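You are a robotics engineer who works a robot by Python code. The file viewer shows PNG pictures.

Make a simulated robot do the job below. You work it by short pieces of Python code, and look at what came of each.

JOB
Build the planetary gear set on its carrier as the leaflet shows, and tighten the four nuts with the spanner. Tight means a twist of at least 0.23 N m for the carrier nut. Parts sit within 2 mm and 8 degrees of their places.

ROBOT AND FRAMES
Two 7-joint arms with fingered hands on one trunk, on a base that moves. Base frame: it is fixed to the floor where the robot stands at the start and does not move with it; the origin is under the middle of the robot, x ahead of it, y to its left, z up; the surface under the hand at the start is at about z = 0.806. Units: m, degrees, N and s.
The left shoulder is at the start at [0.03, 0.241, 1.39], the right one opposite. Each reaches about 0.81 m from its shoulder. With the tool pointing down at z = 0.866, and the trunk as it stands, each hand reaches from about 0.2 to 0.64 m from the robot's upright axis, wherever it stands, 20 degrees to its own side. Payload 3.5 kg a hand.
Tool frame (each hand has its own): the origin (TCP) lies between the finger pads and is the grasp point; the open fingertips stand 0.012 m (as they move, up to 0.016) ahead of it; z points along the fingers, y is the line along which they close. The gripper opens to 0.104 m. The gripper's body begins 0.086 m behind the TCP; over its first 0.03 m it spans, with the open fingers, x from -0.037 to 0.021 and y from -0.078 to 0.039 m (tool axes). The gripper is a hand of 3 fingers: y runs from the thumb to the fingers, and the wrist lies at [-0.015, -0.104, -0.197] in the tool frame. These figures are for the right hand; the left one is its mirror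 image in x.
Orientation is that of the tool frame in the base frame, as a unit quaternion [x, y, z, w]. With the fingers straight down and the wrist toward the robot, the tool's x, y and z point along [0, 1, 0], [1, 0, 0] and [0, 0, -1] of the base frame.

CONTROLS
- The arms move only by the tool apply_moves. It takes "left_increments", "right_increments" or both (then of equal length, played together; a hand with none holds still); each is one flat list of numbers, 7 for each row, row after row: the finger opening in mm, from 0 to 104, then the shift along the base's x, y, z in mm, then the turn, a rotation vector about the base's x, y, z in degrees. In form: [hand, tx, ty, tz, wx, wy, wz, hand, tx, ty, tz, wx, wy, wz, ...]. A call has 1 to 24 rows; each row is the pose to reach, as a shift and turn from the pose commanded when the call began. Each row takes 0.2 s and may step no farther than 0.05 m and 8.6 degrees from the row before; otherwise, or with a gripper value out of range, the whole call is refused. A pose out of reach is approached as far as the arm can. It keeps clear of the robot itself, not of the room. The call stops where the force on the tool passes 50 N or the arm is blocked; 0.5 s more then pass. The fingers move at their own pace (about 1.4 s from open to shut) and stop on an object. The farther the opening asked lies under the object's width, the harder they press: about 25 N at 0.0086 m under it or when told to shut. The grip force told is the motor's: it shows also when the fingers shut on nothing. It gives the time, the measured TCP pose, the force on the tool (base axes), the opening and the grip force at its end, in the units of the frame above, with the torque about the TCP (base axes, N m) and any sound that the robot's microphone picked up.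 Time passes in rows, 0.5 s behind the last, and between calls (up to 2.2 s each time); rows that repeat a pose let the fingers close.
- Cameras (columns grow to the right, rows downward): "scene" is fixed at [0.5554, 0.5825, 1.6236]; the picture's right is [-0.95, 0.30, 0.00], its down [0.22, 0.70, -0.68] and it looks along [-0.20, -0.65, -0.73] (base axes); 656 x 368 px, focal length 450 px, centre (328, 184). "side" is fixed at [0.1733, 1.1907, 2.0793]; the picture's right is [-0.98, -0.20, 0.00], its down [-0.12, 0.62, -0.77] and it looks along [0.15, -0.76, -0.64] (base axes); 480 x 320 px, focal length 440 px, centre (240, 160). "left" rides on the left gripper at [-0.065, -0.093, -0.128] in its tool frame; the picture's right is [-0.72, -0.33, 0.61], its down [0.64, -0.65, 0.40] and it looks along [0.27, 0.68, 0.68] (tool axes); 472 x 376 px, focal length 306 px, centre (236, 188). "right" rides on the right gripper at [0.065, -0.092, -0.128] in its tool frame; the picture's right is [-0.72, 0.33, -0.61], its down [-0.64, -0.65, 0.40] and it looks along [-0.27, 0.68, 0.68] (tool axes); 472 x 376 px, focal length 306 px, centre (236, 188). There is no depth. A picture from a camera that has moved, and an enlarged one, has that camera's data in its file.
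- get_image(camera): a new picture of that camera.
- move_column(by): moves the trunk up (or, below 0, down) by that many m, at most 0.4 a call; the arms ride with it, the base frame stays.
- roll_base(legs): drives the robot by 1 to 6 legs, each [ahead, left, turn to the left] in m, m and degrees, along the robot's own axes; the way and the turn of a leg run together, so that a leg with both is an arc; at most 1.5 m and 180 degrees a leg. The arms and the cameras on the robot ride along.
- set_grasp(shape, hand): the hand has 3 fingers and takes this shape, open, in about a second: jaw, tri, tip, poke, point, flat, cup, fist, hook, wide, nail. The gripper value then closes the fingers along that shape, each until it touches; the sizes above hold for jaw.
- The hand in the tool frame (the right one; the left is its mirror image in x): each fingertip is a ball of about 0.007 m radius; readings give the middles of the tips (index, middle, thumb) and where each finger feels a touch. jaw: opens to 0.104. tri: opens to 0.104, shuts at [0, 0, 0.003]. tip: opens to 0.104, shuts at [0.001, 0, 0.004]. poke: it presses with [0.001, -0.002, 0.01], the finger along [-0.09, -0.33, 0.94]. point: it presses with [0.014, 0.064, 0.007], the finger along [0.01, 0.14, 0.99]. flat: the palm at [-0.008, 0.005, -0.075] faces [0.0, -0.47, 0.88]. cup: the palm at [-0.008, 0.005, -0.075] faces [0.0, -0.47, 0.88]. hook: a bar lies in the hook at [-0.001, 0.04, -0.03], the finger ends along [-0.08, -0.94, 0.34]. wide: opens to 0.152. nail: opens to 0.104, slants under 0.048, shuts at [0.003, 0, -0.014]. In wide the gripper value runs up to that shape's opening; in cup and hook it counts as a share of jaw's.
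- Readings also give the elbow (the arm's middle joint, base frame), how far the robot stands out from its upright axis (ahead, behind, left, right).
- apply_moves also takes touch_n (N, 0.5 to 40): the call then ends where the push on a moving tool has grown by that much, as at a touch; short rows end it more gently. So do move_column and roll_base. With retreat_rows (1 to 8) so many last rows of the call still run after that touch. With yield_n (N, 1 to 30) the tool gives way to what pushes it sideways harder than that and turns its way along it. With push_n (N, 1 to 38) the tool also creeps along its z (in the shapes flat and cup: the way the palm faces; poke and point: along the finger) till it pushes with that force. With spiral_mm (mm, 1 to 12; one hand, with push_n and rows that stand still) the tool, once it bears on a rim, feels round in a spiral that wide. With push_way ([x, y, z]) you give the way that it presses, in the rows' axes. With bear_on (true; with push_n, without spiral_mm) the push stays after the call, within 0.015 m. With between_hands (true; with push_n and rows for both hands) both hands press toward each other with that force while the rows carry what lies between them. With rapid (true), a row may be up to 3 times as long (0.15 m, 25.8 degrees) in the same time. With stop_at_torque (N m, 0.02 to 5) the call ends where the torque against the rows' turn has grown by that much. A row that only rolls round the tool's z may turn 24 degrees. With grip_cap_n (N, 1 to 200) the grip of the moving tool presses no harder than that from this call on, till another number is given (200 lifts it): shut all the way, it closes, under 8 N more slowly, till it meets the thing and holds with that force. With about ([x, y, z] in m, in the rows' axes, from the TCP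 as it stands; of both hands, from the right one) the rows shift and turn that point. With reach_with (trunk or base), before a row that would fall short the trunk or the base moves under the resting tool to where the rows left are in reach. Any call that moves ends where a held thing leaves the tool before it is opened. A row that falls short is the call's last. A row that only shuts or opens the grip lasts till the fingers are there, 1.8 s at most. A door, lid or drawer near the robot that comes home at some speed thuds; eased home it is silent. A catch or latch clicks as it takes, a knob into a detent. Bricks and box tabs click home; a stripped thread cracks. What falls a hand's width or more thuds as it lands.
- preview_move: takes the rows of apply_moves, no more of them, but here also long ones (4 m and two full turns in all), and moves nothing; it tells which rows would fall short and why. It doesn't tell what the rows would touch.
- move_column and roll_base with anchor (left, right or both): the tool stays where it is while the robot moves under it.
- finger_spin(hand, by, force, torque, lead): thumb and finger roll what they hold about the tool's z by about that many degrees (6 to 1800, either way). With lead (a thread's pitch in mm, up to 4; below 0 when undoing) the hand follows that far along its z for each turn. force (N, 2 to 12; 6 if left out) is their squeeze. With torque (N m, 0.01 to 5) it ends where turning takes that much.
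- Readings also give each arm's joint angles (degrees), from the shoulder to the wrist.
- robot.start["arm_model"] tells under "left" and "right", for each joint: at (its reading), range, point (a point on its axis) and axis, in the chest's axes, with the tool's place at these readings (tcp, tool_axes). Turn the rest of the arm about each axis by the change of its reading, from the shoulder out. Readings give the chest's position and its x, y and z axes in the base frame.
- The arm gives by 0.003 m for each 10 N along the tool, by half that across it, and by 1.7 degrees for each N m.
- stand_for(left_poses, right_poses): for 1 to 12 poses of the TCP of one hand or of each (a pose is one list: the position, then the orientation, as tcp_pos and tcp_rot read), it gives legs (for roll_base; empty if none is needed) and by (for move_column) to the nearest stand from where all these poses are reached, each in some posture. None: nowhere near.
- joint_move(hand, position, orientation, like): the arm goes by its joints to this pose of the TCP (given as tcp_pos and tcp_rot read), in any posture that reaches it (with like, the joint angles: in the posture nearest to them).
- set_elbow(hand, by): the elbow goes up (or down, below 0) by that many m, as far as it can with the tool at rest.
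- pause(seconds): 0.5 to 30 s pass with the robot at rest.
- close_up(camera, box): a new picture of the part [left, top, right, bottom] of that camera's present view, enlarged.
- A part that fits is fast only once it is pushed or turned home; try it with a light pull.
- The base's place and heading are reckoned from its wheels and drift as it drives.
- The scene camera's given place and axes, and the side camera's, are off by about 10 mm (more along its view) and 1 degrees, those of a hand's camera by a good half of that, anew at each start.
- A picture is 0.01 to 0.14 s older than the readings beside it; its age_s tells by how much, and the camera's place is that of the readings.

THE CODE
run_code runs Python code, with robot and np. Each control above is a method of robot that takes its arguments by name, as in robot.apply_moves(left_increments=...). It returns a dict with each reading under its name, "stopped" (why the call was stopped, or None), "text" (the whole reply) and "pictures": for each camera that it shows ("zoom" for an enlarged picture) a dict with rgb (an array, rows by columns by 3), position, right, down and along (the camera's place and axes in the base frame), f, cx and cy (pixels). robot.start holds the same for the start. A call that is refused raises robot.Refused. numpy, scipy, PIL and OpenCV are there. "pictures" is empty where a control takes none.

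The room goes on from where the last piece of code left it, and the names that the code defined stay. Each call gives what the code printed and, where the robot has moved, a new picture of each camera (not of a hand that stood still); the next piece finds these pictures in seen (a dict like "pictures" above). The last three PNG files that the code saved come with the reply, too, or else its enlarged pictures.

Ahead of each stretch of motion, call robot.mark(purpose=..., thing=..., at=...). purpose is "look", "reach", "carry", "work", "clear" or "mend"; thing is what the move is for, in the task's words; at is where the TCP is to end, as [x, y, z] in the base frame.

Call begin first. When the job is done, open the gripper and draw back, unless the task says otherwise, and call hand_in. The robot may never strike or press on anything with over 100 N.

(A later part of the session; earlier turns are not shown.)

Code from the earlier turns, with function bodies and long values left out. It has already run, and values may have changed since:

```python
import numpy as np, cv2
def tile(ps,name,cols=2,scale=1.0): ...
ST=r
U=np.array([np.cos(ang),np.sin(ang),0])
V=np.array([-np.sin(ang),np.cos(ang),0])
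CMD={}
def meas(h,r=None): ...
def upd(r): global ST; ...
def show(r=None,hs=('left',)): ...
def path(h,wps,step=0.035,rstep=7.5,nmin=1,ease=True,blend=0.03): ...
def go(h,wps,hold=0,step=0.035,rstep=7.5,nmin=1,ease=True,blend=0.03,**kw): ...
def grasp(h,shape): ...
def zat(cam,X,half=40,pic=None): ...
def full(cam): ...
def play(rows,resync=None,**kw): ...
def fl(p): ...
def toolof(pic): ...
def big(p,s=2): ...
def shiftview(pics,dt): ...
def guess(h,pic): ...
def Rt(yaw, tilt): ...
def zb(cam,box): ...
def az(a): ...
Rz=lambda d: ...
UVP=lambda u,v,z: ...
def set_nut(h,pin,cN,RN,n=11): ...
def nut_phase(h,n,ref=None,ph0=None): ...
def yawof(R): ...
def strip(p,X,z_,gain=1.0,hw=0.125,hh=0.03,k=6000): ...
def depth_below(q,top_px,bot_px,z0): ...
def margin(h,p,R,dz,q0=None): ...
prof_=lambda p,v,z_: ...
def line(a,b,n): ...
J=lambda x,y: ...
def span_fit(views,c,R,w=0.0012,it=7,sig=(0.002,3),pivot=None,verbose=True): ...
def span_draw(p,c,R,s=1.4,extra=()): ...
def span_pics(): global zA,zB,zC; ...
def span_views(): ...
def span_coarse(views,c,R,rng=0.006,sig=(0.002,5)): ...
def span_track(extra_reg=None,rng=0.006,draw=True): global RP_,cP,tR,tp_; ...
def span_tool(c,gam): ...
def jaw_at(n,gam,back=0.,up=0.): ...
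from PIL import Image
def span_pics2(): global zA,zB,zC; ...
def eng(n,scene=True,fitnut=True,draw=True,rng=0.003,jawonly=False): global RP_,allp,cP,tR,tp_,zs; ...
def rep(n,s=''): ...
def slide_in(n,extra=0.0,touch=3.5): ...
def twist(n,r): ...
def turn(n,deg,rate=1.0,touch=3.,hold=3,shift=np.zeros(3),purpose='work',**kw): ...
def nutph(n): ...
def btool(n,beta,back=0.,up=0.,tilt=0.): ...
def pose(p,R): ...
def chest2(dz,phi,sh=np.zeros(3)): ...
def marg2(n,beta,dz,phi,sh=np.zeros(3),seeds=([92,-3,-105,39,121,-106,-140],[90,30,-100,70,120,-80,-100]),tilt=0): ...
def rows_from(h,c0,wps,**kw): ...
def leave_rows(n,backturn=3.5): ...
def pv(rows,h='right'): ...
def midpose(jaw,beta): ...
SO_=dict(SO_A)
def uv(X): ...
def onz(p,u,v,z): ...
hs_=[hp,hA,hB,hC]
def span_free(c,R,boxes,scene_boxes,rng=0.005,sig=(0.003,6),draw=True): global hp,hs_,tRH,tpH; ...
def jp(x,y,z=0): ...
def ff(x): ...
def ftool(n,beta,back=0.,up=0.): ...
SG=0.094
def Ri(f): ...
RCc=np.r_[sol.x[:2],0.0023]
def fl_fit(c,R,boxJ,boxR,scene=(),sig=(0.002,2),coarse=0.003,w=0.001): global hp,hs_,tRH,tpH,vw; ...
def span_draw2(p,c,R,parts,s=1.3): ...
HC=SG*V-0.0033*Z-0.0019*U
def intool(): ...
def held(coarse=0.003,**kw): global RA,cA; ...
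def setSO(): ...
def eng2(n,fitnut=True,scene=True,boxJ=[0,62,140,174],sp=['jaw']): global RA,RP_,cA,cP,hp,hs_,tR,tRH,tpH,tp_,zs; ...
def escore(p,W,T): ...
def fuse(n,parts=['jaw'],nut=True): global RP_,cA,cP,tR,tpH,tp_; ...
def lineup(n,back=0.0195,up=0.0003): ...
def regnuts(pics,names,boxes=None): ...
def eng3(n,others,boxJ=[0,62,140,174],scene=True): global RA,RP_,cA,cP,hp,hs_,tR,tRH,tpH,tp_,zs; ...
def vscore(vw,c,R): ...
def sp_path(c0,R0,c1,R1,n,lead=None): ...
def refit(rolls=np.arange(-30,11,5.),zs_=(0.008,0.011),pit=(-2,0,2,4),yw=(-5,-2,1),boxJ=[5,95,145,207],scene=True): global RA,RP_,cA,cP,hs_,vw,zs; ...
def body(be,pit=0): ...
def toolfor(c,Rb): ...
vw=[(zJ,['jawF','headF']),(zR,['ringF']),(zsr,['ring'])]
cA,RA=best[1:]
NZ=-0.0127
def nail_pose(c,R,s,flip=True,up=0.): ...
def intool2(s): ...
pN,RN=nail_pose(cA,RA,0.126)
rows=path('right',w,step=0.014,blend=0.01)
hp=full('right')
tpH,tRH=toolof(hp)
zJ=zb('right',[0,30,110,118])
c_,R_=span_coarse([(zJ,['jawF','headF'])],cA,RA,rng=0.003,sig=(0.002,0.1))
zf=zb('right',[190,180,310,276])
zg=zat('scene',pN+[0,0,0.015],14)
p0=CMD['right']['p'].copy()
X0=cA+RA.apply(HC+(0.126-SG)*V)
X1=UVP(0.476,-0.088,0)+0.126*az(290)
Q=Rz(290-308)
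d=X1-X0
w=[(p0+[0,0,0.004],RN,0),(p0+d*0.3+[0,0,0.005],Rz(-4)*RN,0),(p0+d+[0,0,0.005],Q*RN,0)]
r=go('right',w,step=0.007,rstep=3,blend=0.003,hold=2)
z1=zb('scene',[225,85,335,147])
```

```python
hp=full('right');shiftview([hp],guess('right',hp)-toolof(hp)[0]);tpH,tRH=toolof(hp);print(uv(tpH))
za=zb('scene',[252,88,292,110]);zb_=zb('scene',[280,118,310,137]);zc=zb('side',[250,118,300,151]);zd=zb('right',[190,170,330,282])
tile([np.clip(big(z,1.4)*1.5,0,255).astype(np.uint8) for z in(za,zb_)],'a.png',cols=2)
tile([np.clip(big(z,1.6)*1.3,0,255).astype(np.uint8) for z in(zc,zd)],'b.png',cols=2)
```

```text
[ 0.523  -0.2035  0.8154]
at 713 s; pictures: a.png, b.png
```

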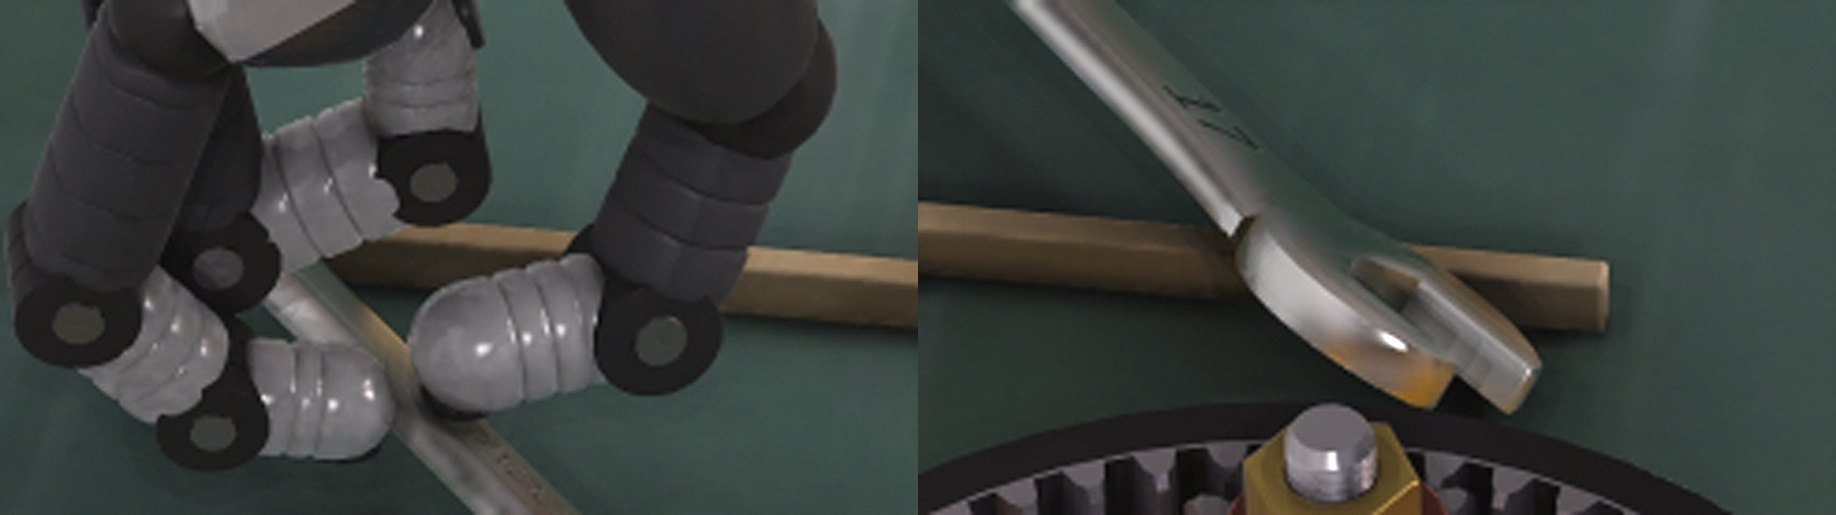

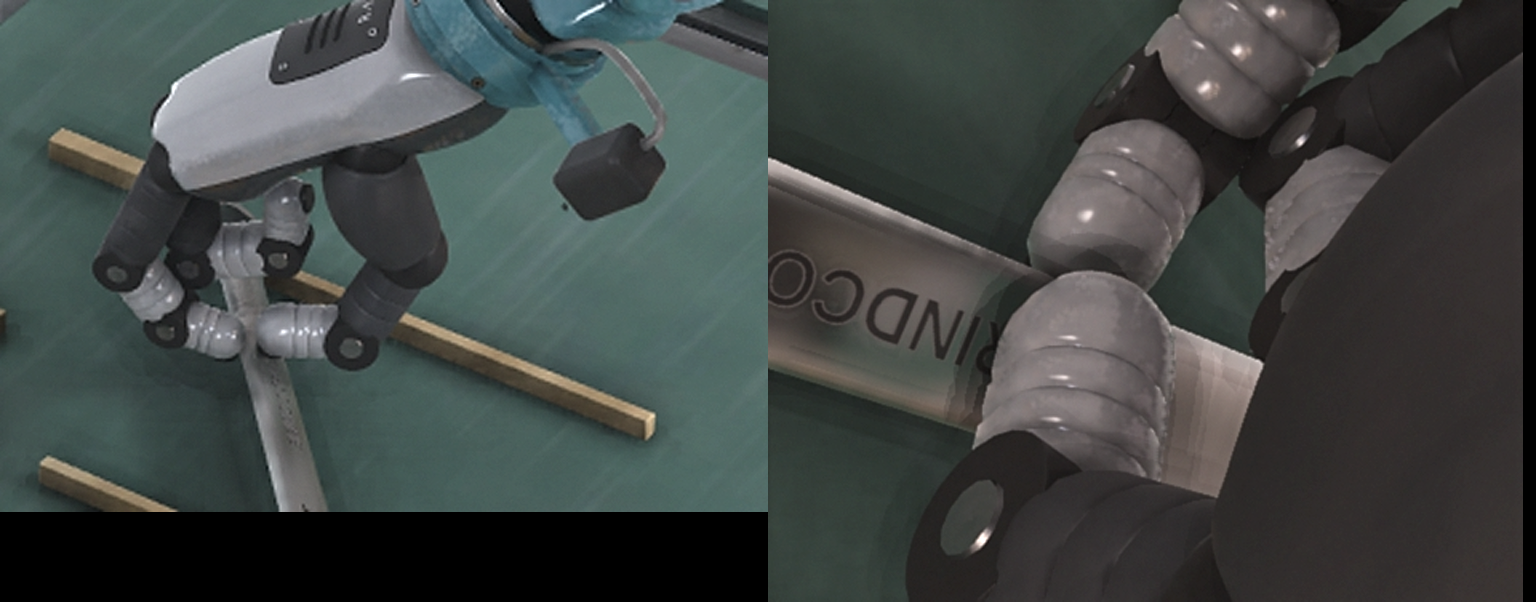

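```python
p0=CMD['right']['p'].copy();Rq=CMD['right']['R']
p1=p0+0.008*U+0.010*V
r=go('right',[(p1,Rq,0)],step=0.004,hold=2);show(r,('right',))
z1=zb('scene',[225,85,335,147]);Image.fromarray(z1['rgb']).resize((1312,736),Image.LANCZOS).save('b.png')
```

```text
t 715.0 stopped: None
  right [ 0.3941 -0.4337  0.8088] tilt/yaw [-0.77 -1.7  19.78] cmd-meas mm [ 0.8 -0.1  1.2] F [1.1, 0.6, -0.4] T [0.06, 0.04, 0.02] open 0.001 grip 11.6
   tips [[0.0044, 0.0068, -0.0129], [-0.009, -0.0032, -0.0561], [0.0031, -0.0059, -0.0187]] q [64.3, 51.1, -79.5, 105.4, 37.3, -49.8, 47.1]
   | left_mean force: [-0.01, -0.4, 0.51]
   | right_mean force: [1.05, 0.34, -0.14]
   | right_touch: [[0.0006, 0.0017, -0.0092], -, [0.006, -0.0029, -0.0114]]
   | right joints allow a turn about the tool's z of: [150.0, -170.0]
at 715 s; pictures: scene, right, side, b.png
```

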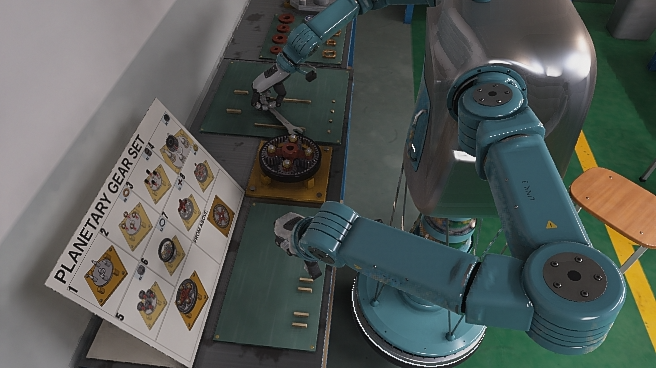

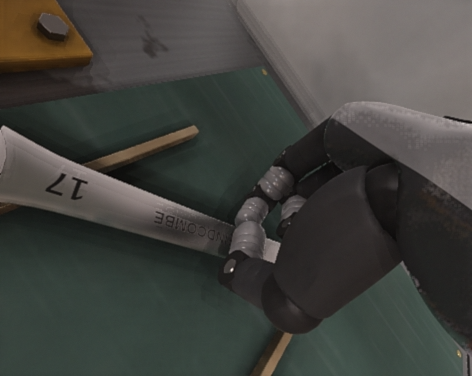

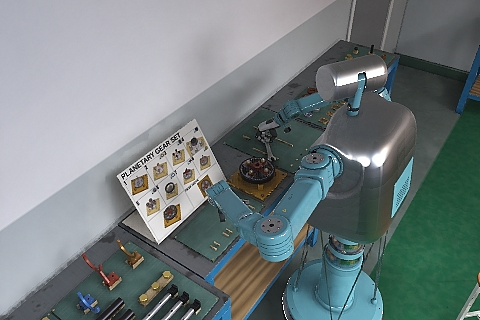

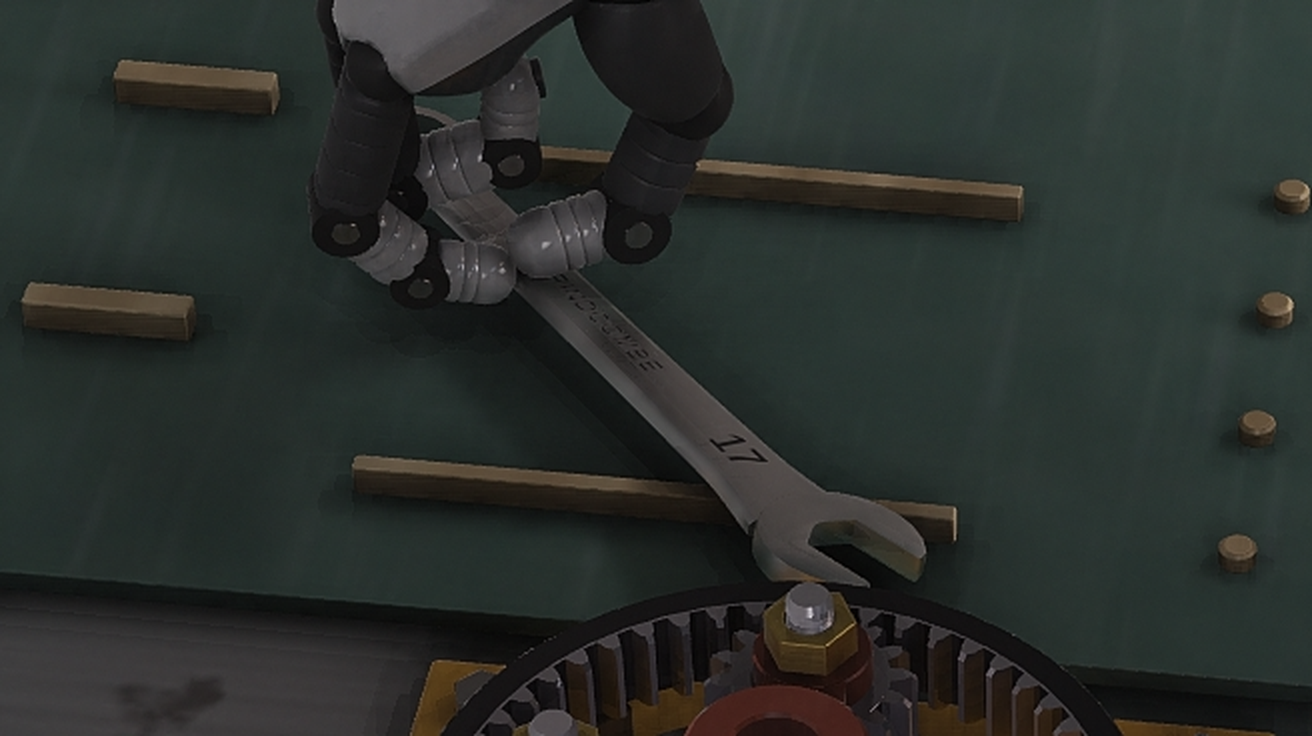

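```python
p0=CMD['right']['p'].copy();Rq=CMD['right']['R']
jc_=onz(z1,838/2,548/2,0.821);print(uv(jc_));dd=meas('right')[0]-jc_;be=np.degrees(np.arctan2(dd@V,dd@U))%360;print(be,np.linalg.norm(dd[:2]))
Rg=body(be,-1.5);pN,RN=nail_pose(jc_,Rg,0.088)
robot.mark(purpose='reach',thing='spanner',at=fl(pN))
r=play({'right':[(p0,Rq,12),(p0+[0,0,0.001],Rq,28)]},grip_cap_n=200)
r=go('right',[(p0+[0,0,0.006],Rq,29),(np.r_[pN[:2],0.818],RN,29)],step=0.012,rstep=6,blend=0.003,hold=1);show(r,('right',))
z1=zb('scene',[225,85,335,147]);Image.fromarray(z1['rgb']).resize((1312,736),Image.LANCZOS).save('b.png')
```

```text
[ 0.4377 -0.1081  0.821 ]
315.4681957479072 0.1279824571389581
t 718.3 stopped: None
  right [ 0.3826 -0.3987  0.8175] tilt/yaw [-0.74 -1.65 45.26] cmd-meas mm [0.6 1.  0.5] F [-0.9, -0.2, -0.3] T [0.01, 0.01, 0.0] open 0.0279 grip 0.0
   tips [[0.0017, 0.0207, -0.0135], [-0.0094, -0.004, -0.0465], [0.002, -0.022, -0.0151]] q [71.7, 52.3, -87.4, 104.4, 60.4, -38.2, 14.0]
   | right joints allow a turn about the tool's z of: [160.0, -170.0]
at 718 s; pictures: scene, right, side, b.png
```

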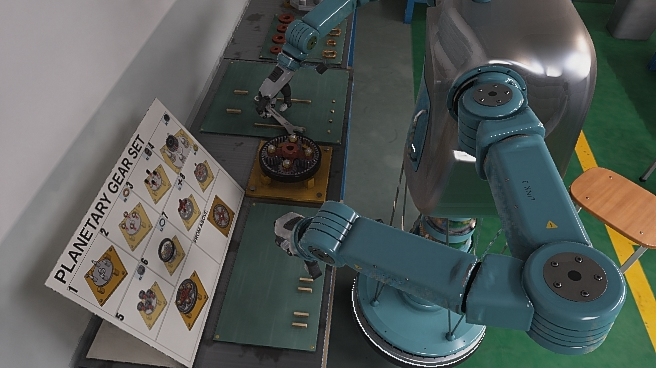

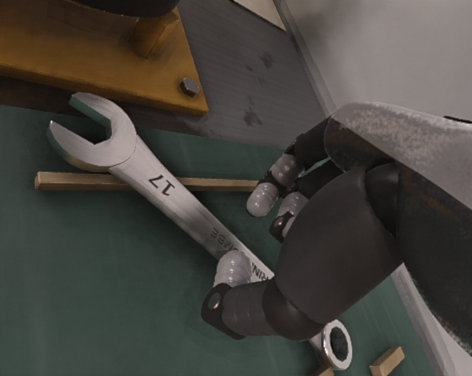

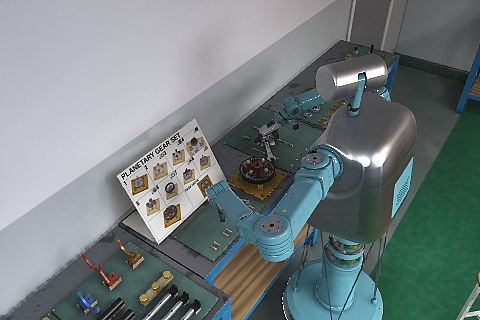

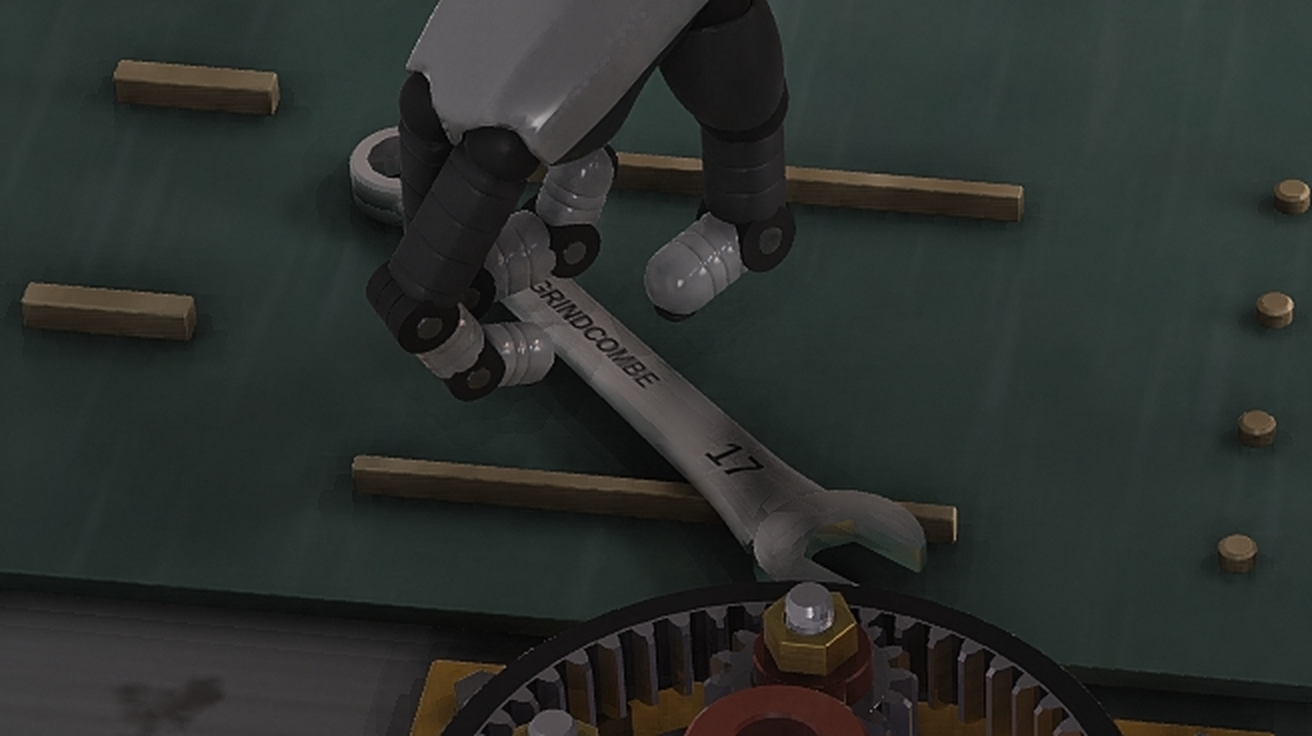

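```python
BJ=[25,78,145,174];BR=[295,300,375,364]
def fitF(c,R,coarse=0.003,sig=(0.002,2),boxJ=None,boxR=None,new=True,scene=()):
    global hp,hs_,tpH,tRH,vw,cA,RA
    hp=full('right');hs_=[hp,zb('right',boxJ or BJ),zb('right',boxR or BR)]
    for e in hs_[1:]:
        for k in('position','right','down','along'): e[k]=hp[k]
    shiftview(hs_,guess('right',hp)-toolof(hp)[0]);tpH,tRH=toolof(hp)
    vw=[(hs_[1],['jawF','headF']),(hs_[2],['ringF'])]
    c,R=span_coarse(vw,c,R,rng=coarse,sig=(sig[0],0.7));vw+=[(zb('scene',b),pp) for b,pp in scene]
    cA,RA=span_fit(vw,c,R,w=0.001,sig=sig)
    tile([span_draw2(z,cA,RA,pp,1.3) for z,pp in vw],'a.png',cols=2)
hp=full('right');shiftview([hp],guess('right',hp)-toolof(hp)[0])
ringc=onz(hp,338,342,0.8172);jc_=onz(hp,88,128,0.8205);d=ringc-jc_;be=np.degrees(np.arctan2(d@V,d@U))%360;print(be,np.linalg.norm(d))
Rg=body(be,-1.7);cg=(ringc+jc_)/2-Rg.apply(RCc/2)
fitF(cg,Rg,coarse=0.004,boxR=[300,308,380,372],scene=[([280,120,310,137],['jawF','headF'])])
print(yawof(RA)+90,[uv(cA+RA.apply(HC+(s-SG)*V)) for s in(0,0.035,0.088,0.186)],tpH);intool2(0.088)
```

```text
314.590310880938 0.18530520572840592
  inliers [(65, 73), (46, 54), (53, 57)]
-46.36373135381052 [array([ 0.4372, -0.1065,  0.8186]), array([ 0.4613, -0.1318,  0.8173]), array([ 0.4979, -0.1701,  0.8155]), array([ 0.5655, -0.2409,  0.812 ])] [ 0.3822 -0.3982  0.8182]
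in tool [array([92.1, -1.4, -0.3]), array([ 4.2, -4.1,  2.6]), array([-93.7,  -7.1,   5.8])] roll -0.4
at 718 s; pictures: a.png
```

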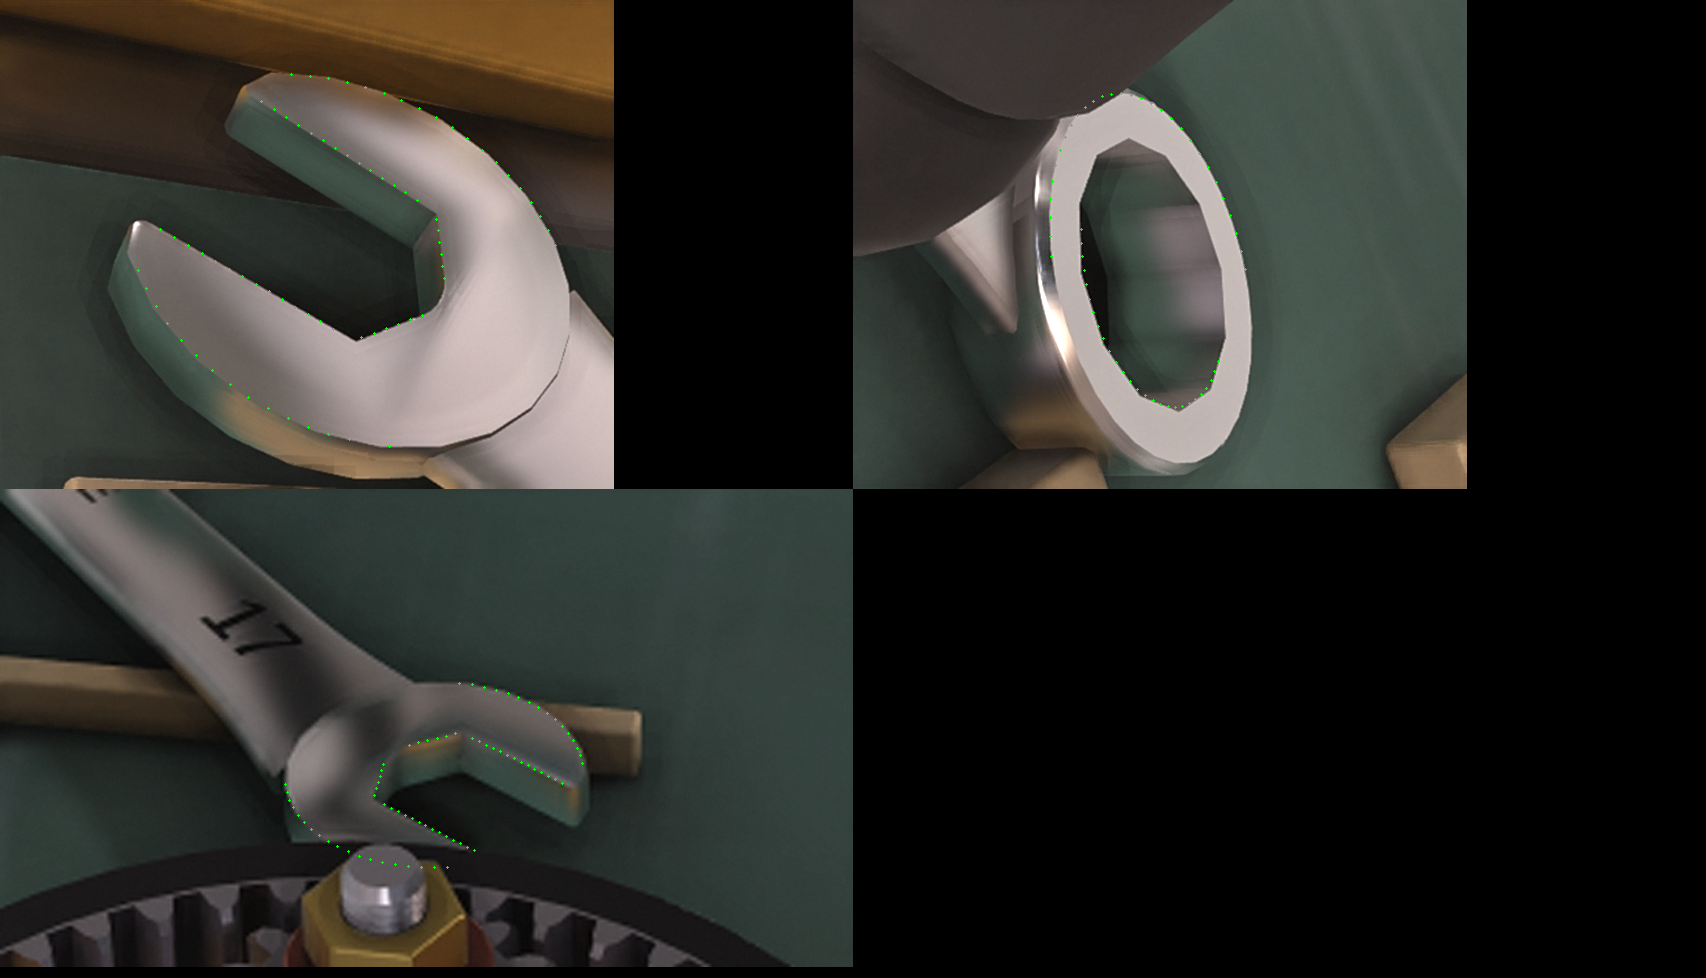

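```python
SC=0.0877;NZ=-0.0116
def nail_pose(c,R,s=SC,flip=True,up=0.,tilt=3.3):
    X=c+R.apply(HC+(s-SG)*V);Rn=R*Rt(180 if flip else 0,tilt);return X-Rn.apply([0.0027,-0.0009,NZ])+[0,0,up],Rn
pN,RN=nail_pose(cA,RA);CMD['right'].update(p=tpH.copy(),R=tRH)
r=go('right',[(pN+[0,0,0.007],RN,26),(pN,RN,26)],step=0.005,blend=0.002,hold=1);show(r,('right',))
BJ=[15,58,135,154]
fitF(cA,RA,coarse=0.002,boxR=[310,292,390,356],scene=[([280,120,310,137],['jawF','headF'])])
print(yawof(RA)+90,[uv(cA+RA.apply(HC+(s-SG)*V)) for s in(0,SC,0.186)],tpH);intool2(SC)
```

```text
t 719.6 stopped: None
  right [ 0.3794 -0.3979  0.8042] tilt/yaw [-0.15 -5.06 43.38] cmd-meas mm [-0.   0.9 -0.3] F [0.9, -0.4, -0.2] T [0.01, -0.01, 0.02] open 0.0262 grip 0.1
   tips [[0.0023, 0.0192, -0.0138], [-0.0094, -0.004, -0.0465], [0.0017, -0.0212, -0.0151]] q [68.0, 53.5, -86.6, 104.0, 57.8, -33.0, 16.1]
   | right joints allow a turn about the tool's z of: [160.0, -10.0]
  inliers [(60, 67), (48, 56), (53, 61)]
-46.40622812361315 [array([ 0.4373, -0.1068,  0.8183]), array([ 0.4978, -0.1703,  0.8154]), array([ 0.5656, -0.2414,  0.8122])] [ 0.3793 -0.398   0.8046]
in tool [array([ 90.9,  -0.9, -10.8]), array([  3.2,  -0.7, -10.8]), array([-95.1,  -0.6, -10.7])] roll -3.27
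at 720 s; pictures: scene, right, side, a.png
```

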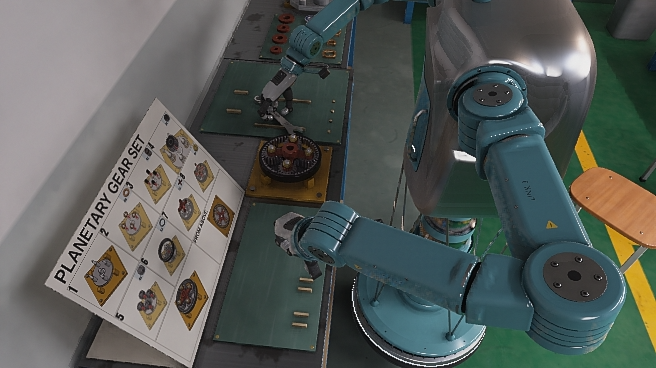

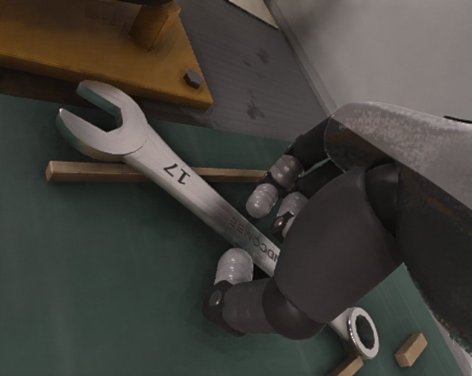

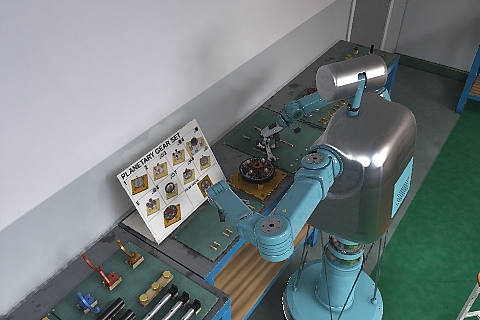

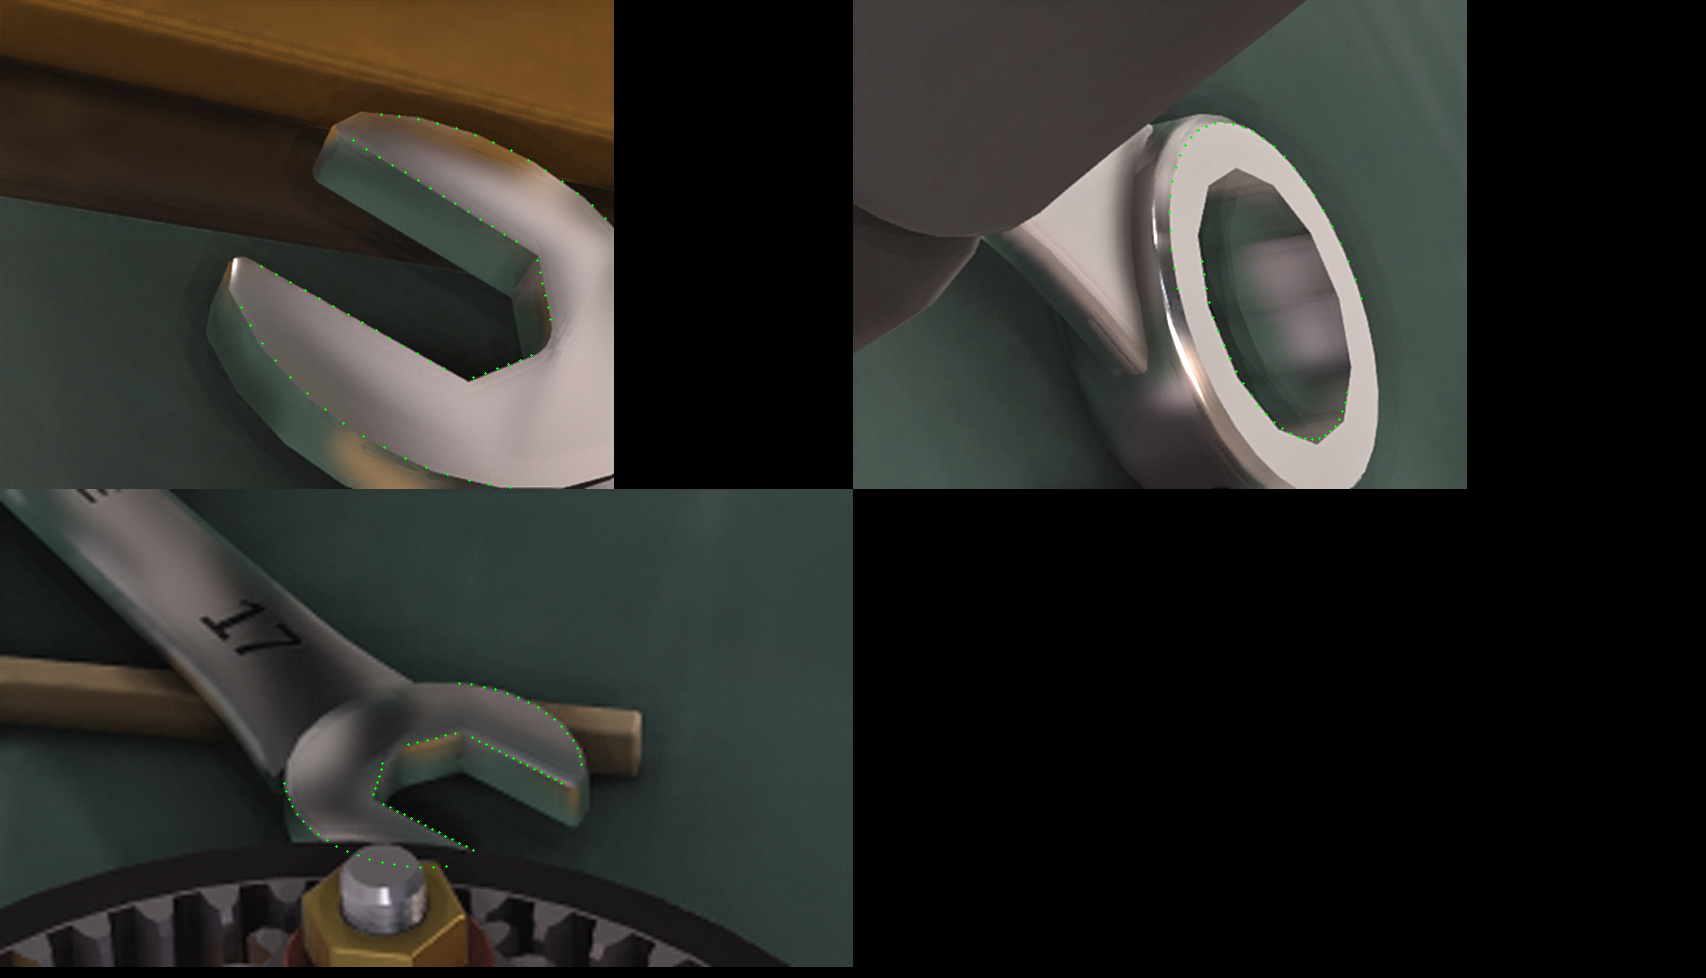

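```python
p=CMD['right']['p']-[0,0,0.0009]
r=play({'right':[(p,RN,26)]*2});show(r,('right',))
BJ=[30,65,160,169];BR=[315,296,395,360]
fitF(cA,RA,coarse=0.002);a=intool2(SC)
if a[2]<-11.15:
    r=play({'right':[(p,RN,0)]*2},grip_cap_n=12);show(r,('right',));fitF(cA,RA,coarse=0.003);intool2(SC)
```

```text
t 720.1 stopped: None
  right [ 0.3792 -0.3968  0.8016] tilt/yaw [-0.16 -5.06 43.47] cmd-meas mm [ 0.2 -0.2  1.4] F [-0.1, 0.4, 0.0] T [0.0, 0.0, 0.02] open 0.0262 grip 0.0
   tips [[0.0023, 0.0192, -0.0138], [-0.0094, -0.004, -0.0465], [0.0017, -0.0212, -0.0151]] q [67.9, 53.4, -86.6, 103.9, 57.6, -32.9, 16.1]
   | right joints allow a turn about the tool's z of: [160.0, -10.0]
  inliers [(68, 74), (48, 54)]
in tool [array([ 90.8,  -1. , -12.2]), array([  3.1,  -0.8, -12. ]), array([-95.2,  -0.5, -11.8])] roll -3.23
t 721.4 stopped: None
  right [ 0.3791 -0.3969  0.802 ] tilt/yaw [-0.25 -5.19 43.48] cmd-meas mm [ 0.3 -0.1  1. ] F [-0.8, -0.1, 1.9] T [0.02, -0.02, 0.02] open 0.0127 grip 11.9
   tips [[0.0023, 0.0123, -0.0135], [-0.0094, -0.004, -0.0506], [0.0026, -0.0154, -0.0146]] q [67.9, 53.4, -86.6, 103.9, 57.7, -32.9, 16.1]
   | left_mean force: [-0.13, -0.06, 0.06]
   | right_mean force: [-0.19, -0.3, 0.04]
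   | right_touch: [[0.0031, 0.0065, -0.0119], -, [0.0035, -0.0107, -0.0143]]
   | right joints allow a turn about the tool's z of: [160.0, -10.0]
  inliers [(68, 75), (50, 55)]
in tool [array([ 91.3,  -1.6, -12.1]), array([  3.6,  -1.2, -11.9]), array([-94.7,  -0.7, -11.6])] roll -4.74
at 721 s; pictures: scene, right, side, a.png
```

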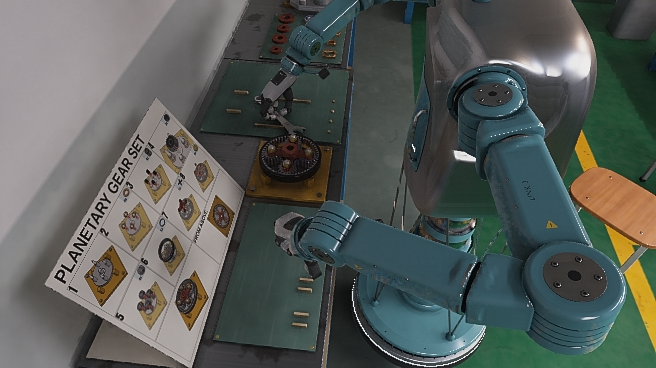

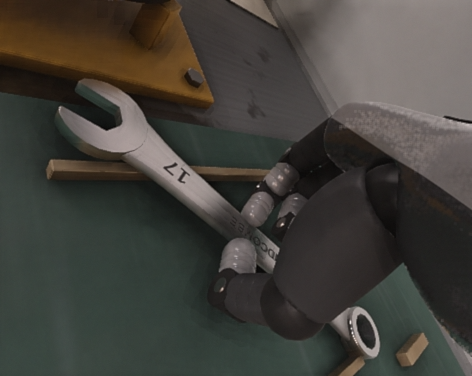

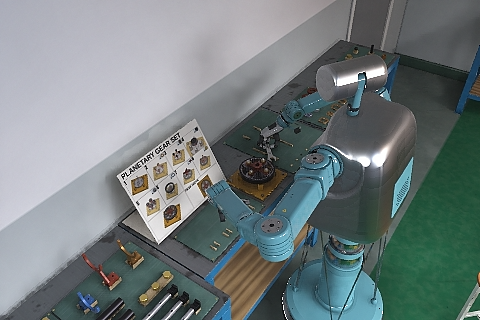

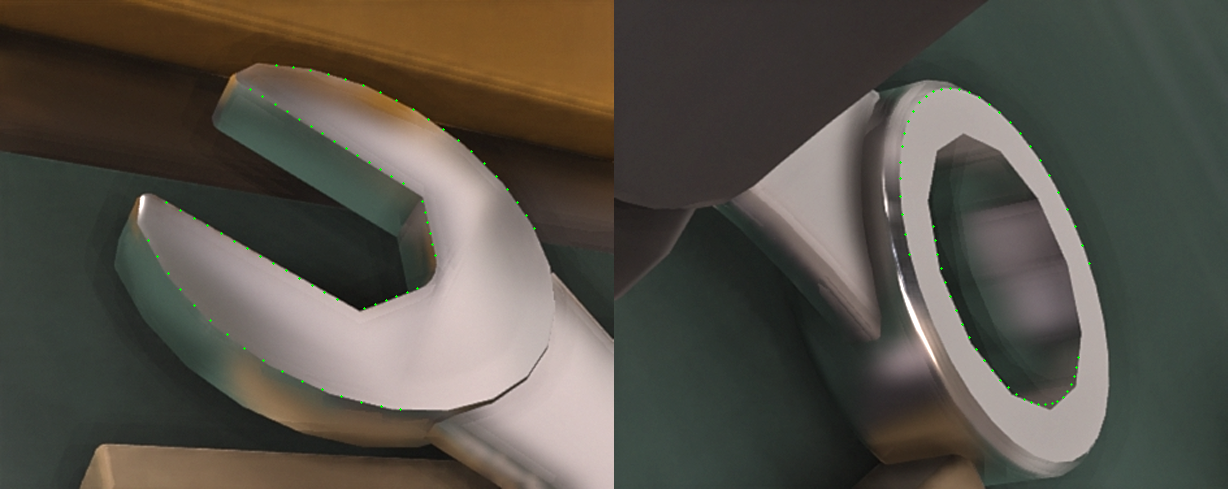

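```python
import inspect
a=full('right');b=zat('scene',np.array([0.379,-0.397,0.815]),70)
Image.fromarray(big(a,2)).save('a.png');Image.fromarray(big(b,1.4)).save('b.png')
show(ST,('right',))
```

```text
t 721.4 stopped: None
  right [ 0.3791 -0.3969  0.802 ] tilt/yaw [-0.25 -5.19 43.48] cmd-meas mm [ 0.3 -0.1  1. ] F [-0.8, -0.1, 1.9] T [0.02, -0.02, 0.02] open 0.0127 grip 11.9
   tips [[0.0023, 0.0123, -0.0135], [-0.0094, -0.004, -0.0506], [0.0026, -0.0154, -0.0146]] q [67.9, 53.4, -86.6, 103.9, 57.7, -32.9, 16.1]
   | left_mean force: [-0.13, -0.06, 0.06]
   | right_mean force: [-0.19, -0.3, 0.04]
   | right_touch: [[0.0031, 0.0065, -0.0119], -, [0.0035, -0.0107, -0.0143]]
   | right joints allow a turn about the tool's z of: [160.0, -10.0]
at 721 s; pictures: a.png, b.png
```

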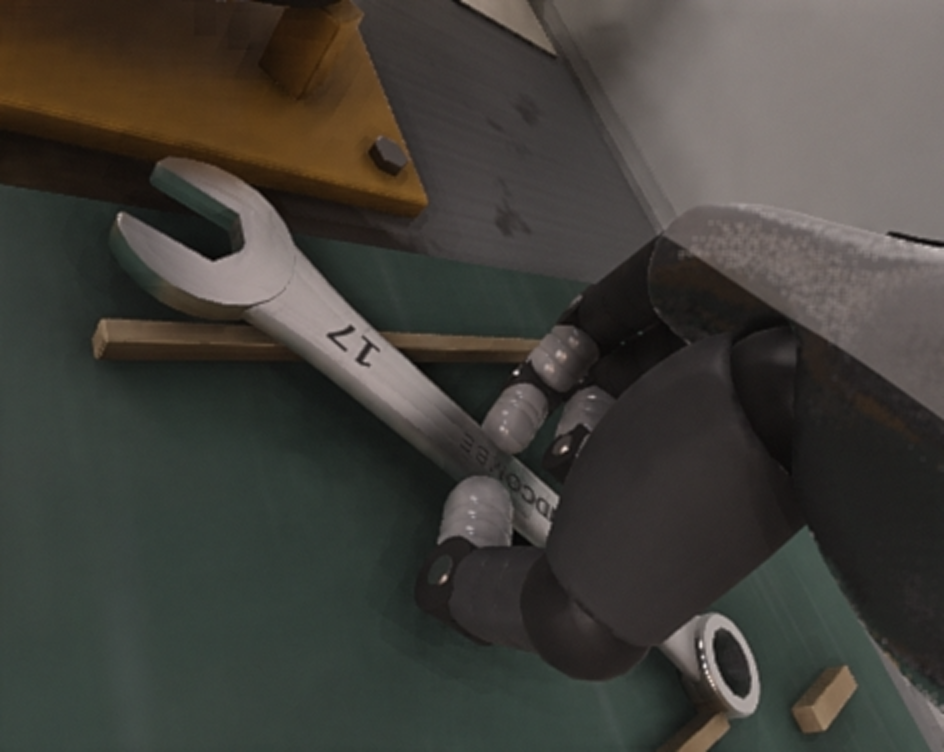

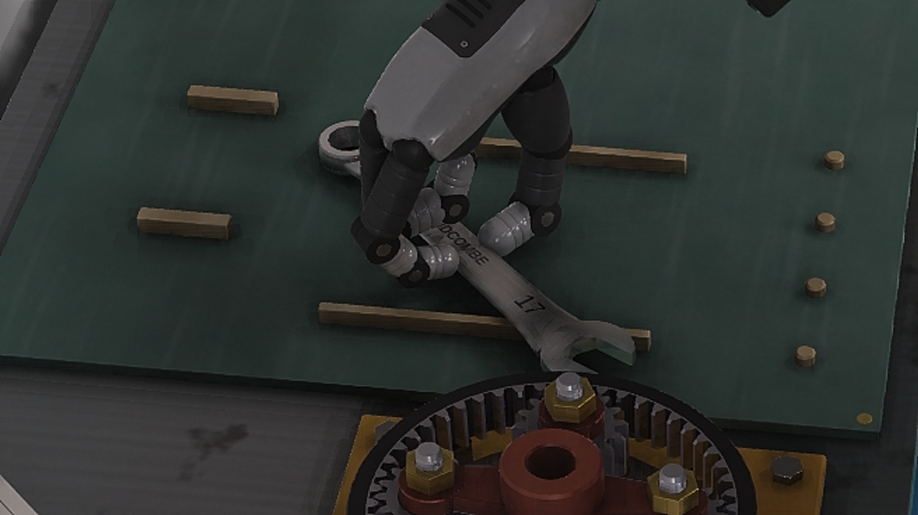

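```python
setSO();o0,Ro0=SO_['o'].copy(),SO_['R']
p,R=CMD['right']['p'].copy(),CMD['right']['R']
robot.mark(purpose='carry',thing='spanner',at=[float(x) for x in p+[0,0,0.016]])
rows=[(p+[0,0,z],R,0) for z in(0.002,0.005,0.009,0.013,0.016,0.016,0.016)]
r=play({'right':rows});show(r,('right',))
pm,Rm=meas('right')
fitF(pm+Rm.apply(o0),Rm*Ro0,coarse=0.005,sig=(0.003,4));intool2(SC)
print(cA,yawof(RA))
```

```text
t 723.0 stopped: None
  right [ 0.3783 -0.3975  0.818 ] tilt/yaw [-0.16 -5.06 43.47] cmd-meas mm [1.1 0.5 1. ] F [-0.2, 0.1, -1.7] T [-0.02, 0.0, -0.03] open 0.0105 grip 4.3
   tips [[0.0027, 0.0124, -0.013], [-0.0092, -0.0028, -0.0537], [0.0026, -0.0154, -0.0146]] q [69.3, 54.3, -85.9, 105.9, 58.8, -34.8, 16.3]
   | left_mean force: [0.1, -0.43, 0.22]
   | right_mean force: [0.05, -0.05, -0.98]
   | right_touch: [[0.0019, 0.0083, -0.0103], -, [0.0041, -0.0095, -0.01]]
   | right joints allow a turn about the tool's z of: [160.0, -10.0]
  inliers [(67, 74), (46, 52)]
in tool [array([91.1, -0.1, -7.2]), array([ 3.4, -0.6, -9. ]), array([-94.8,  -1.2, -11.1])] roll -0.03
[ 0.3456 -0.3124  0.8323] -136.97106131418604
at 723 s; pictures: scene, right, side, a.png
```

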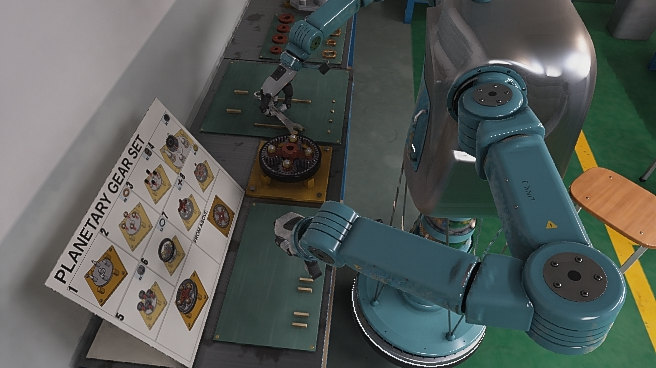

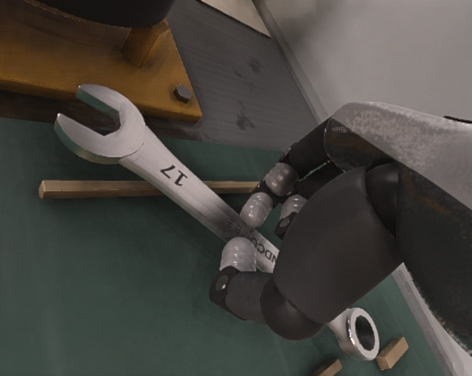

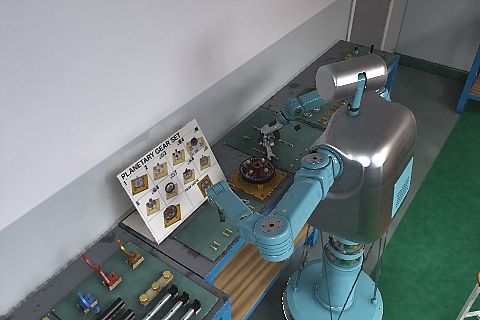

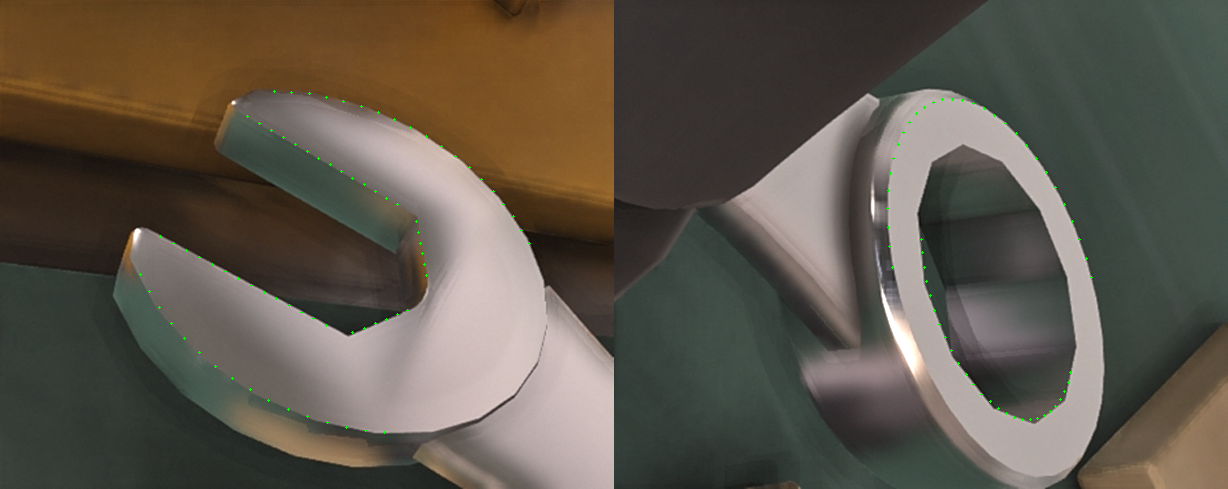

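```python
for s in(0,SC,0.186): print(s,cA+RA.apply(HC+(s-SG)*V))
setSO();o0,Ro0=SO_['o'].copy(),SO_['R']
r=upd(robot.pause(seconds=1.0));show(r,('right',))
pm,Rm=meas('right')
fitF(pm+Rm.apply(o0),Rm*Ro0,coarse=0.003,sig=(0.003,4));intool2(SC)
b=zat('scene',np.array([0.379,-0.397,0.83]),40);c=zb('right',[190,160,320,290])
Image.fromarray(big(b,1.4)).save('b.png');Image.fromarray(big(c,1.4)).save('c.png')
```

```text
0 [ 0.3476 -0.3117  0.8292]
0.0877 [ 0.3764 -0.3945  0.8281]
0.186 [ 0.4087 -0.4873  0.8268]
t 724.0 stopped: None
  right [ 0.3782 -0.3976  0.8178] tilt/yaw [-0.16 -5.06 43.47] cmd-meas mm [1.2 0.6 1.2] F [-0.4, -0.2, -1.5] T [-0.02, -0.05, 0.03] open 0.0105 grip 4.2
   tips [[0.0027, 0.0124, -0.013], [-0.0101, -0.0034, -0.054], [0.0026, -0.0154, -0.0146]] q [69.3, 54.3, -85.9, 105.8, 58.8, -34.8, 16.3]
   | left_mean force: [0.12, 0.0, -0.15]
   | right_mean force: [0.26, -0.19, -1.26]
   | right_touch: [[0.0024, 0.0084, -0.0099], -, [0.0032, -0.0102, -0.01]]
  inliers [(68, 74), (47, 52)]
in tool [array([91.1, -0.1, -7.3]), array([ 3.4, -0.6, -9.1]), array([-94.8,  -1.2, -11.1])] roll -0.02
at 724 s; pictures: scene, side, a.png, b.png, c.png
```

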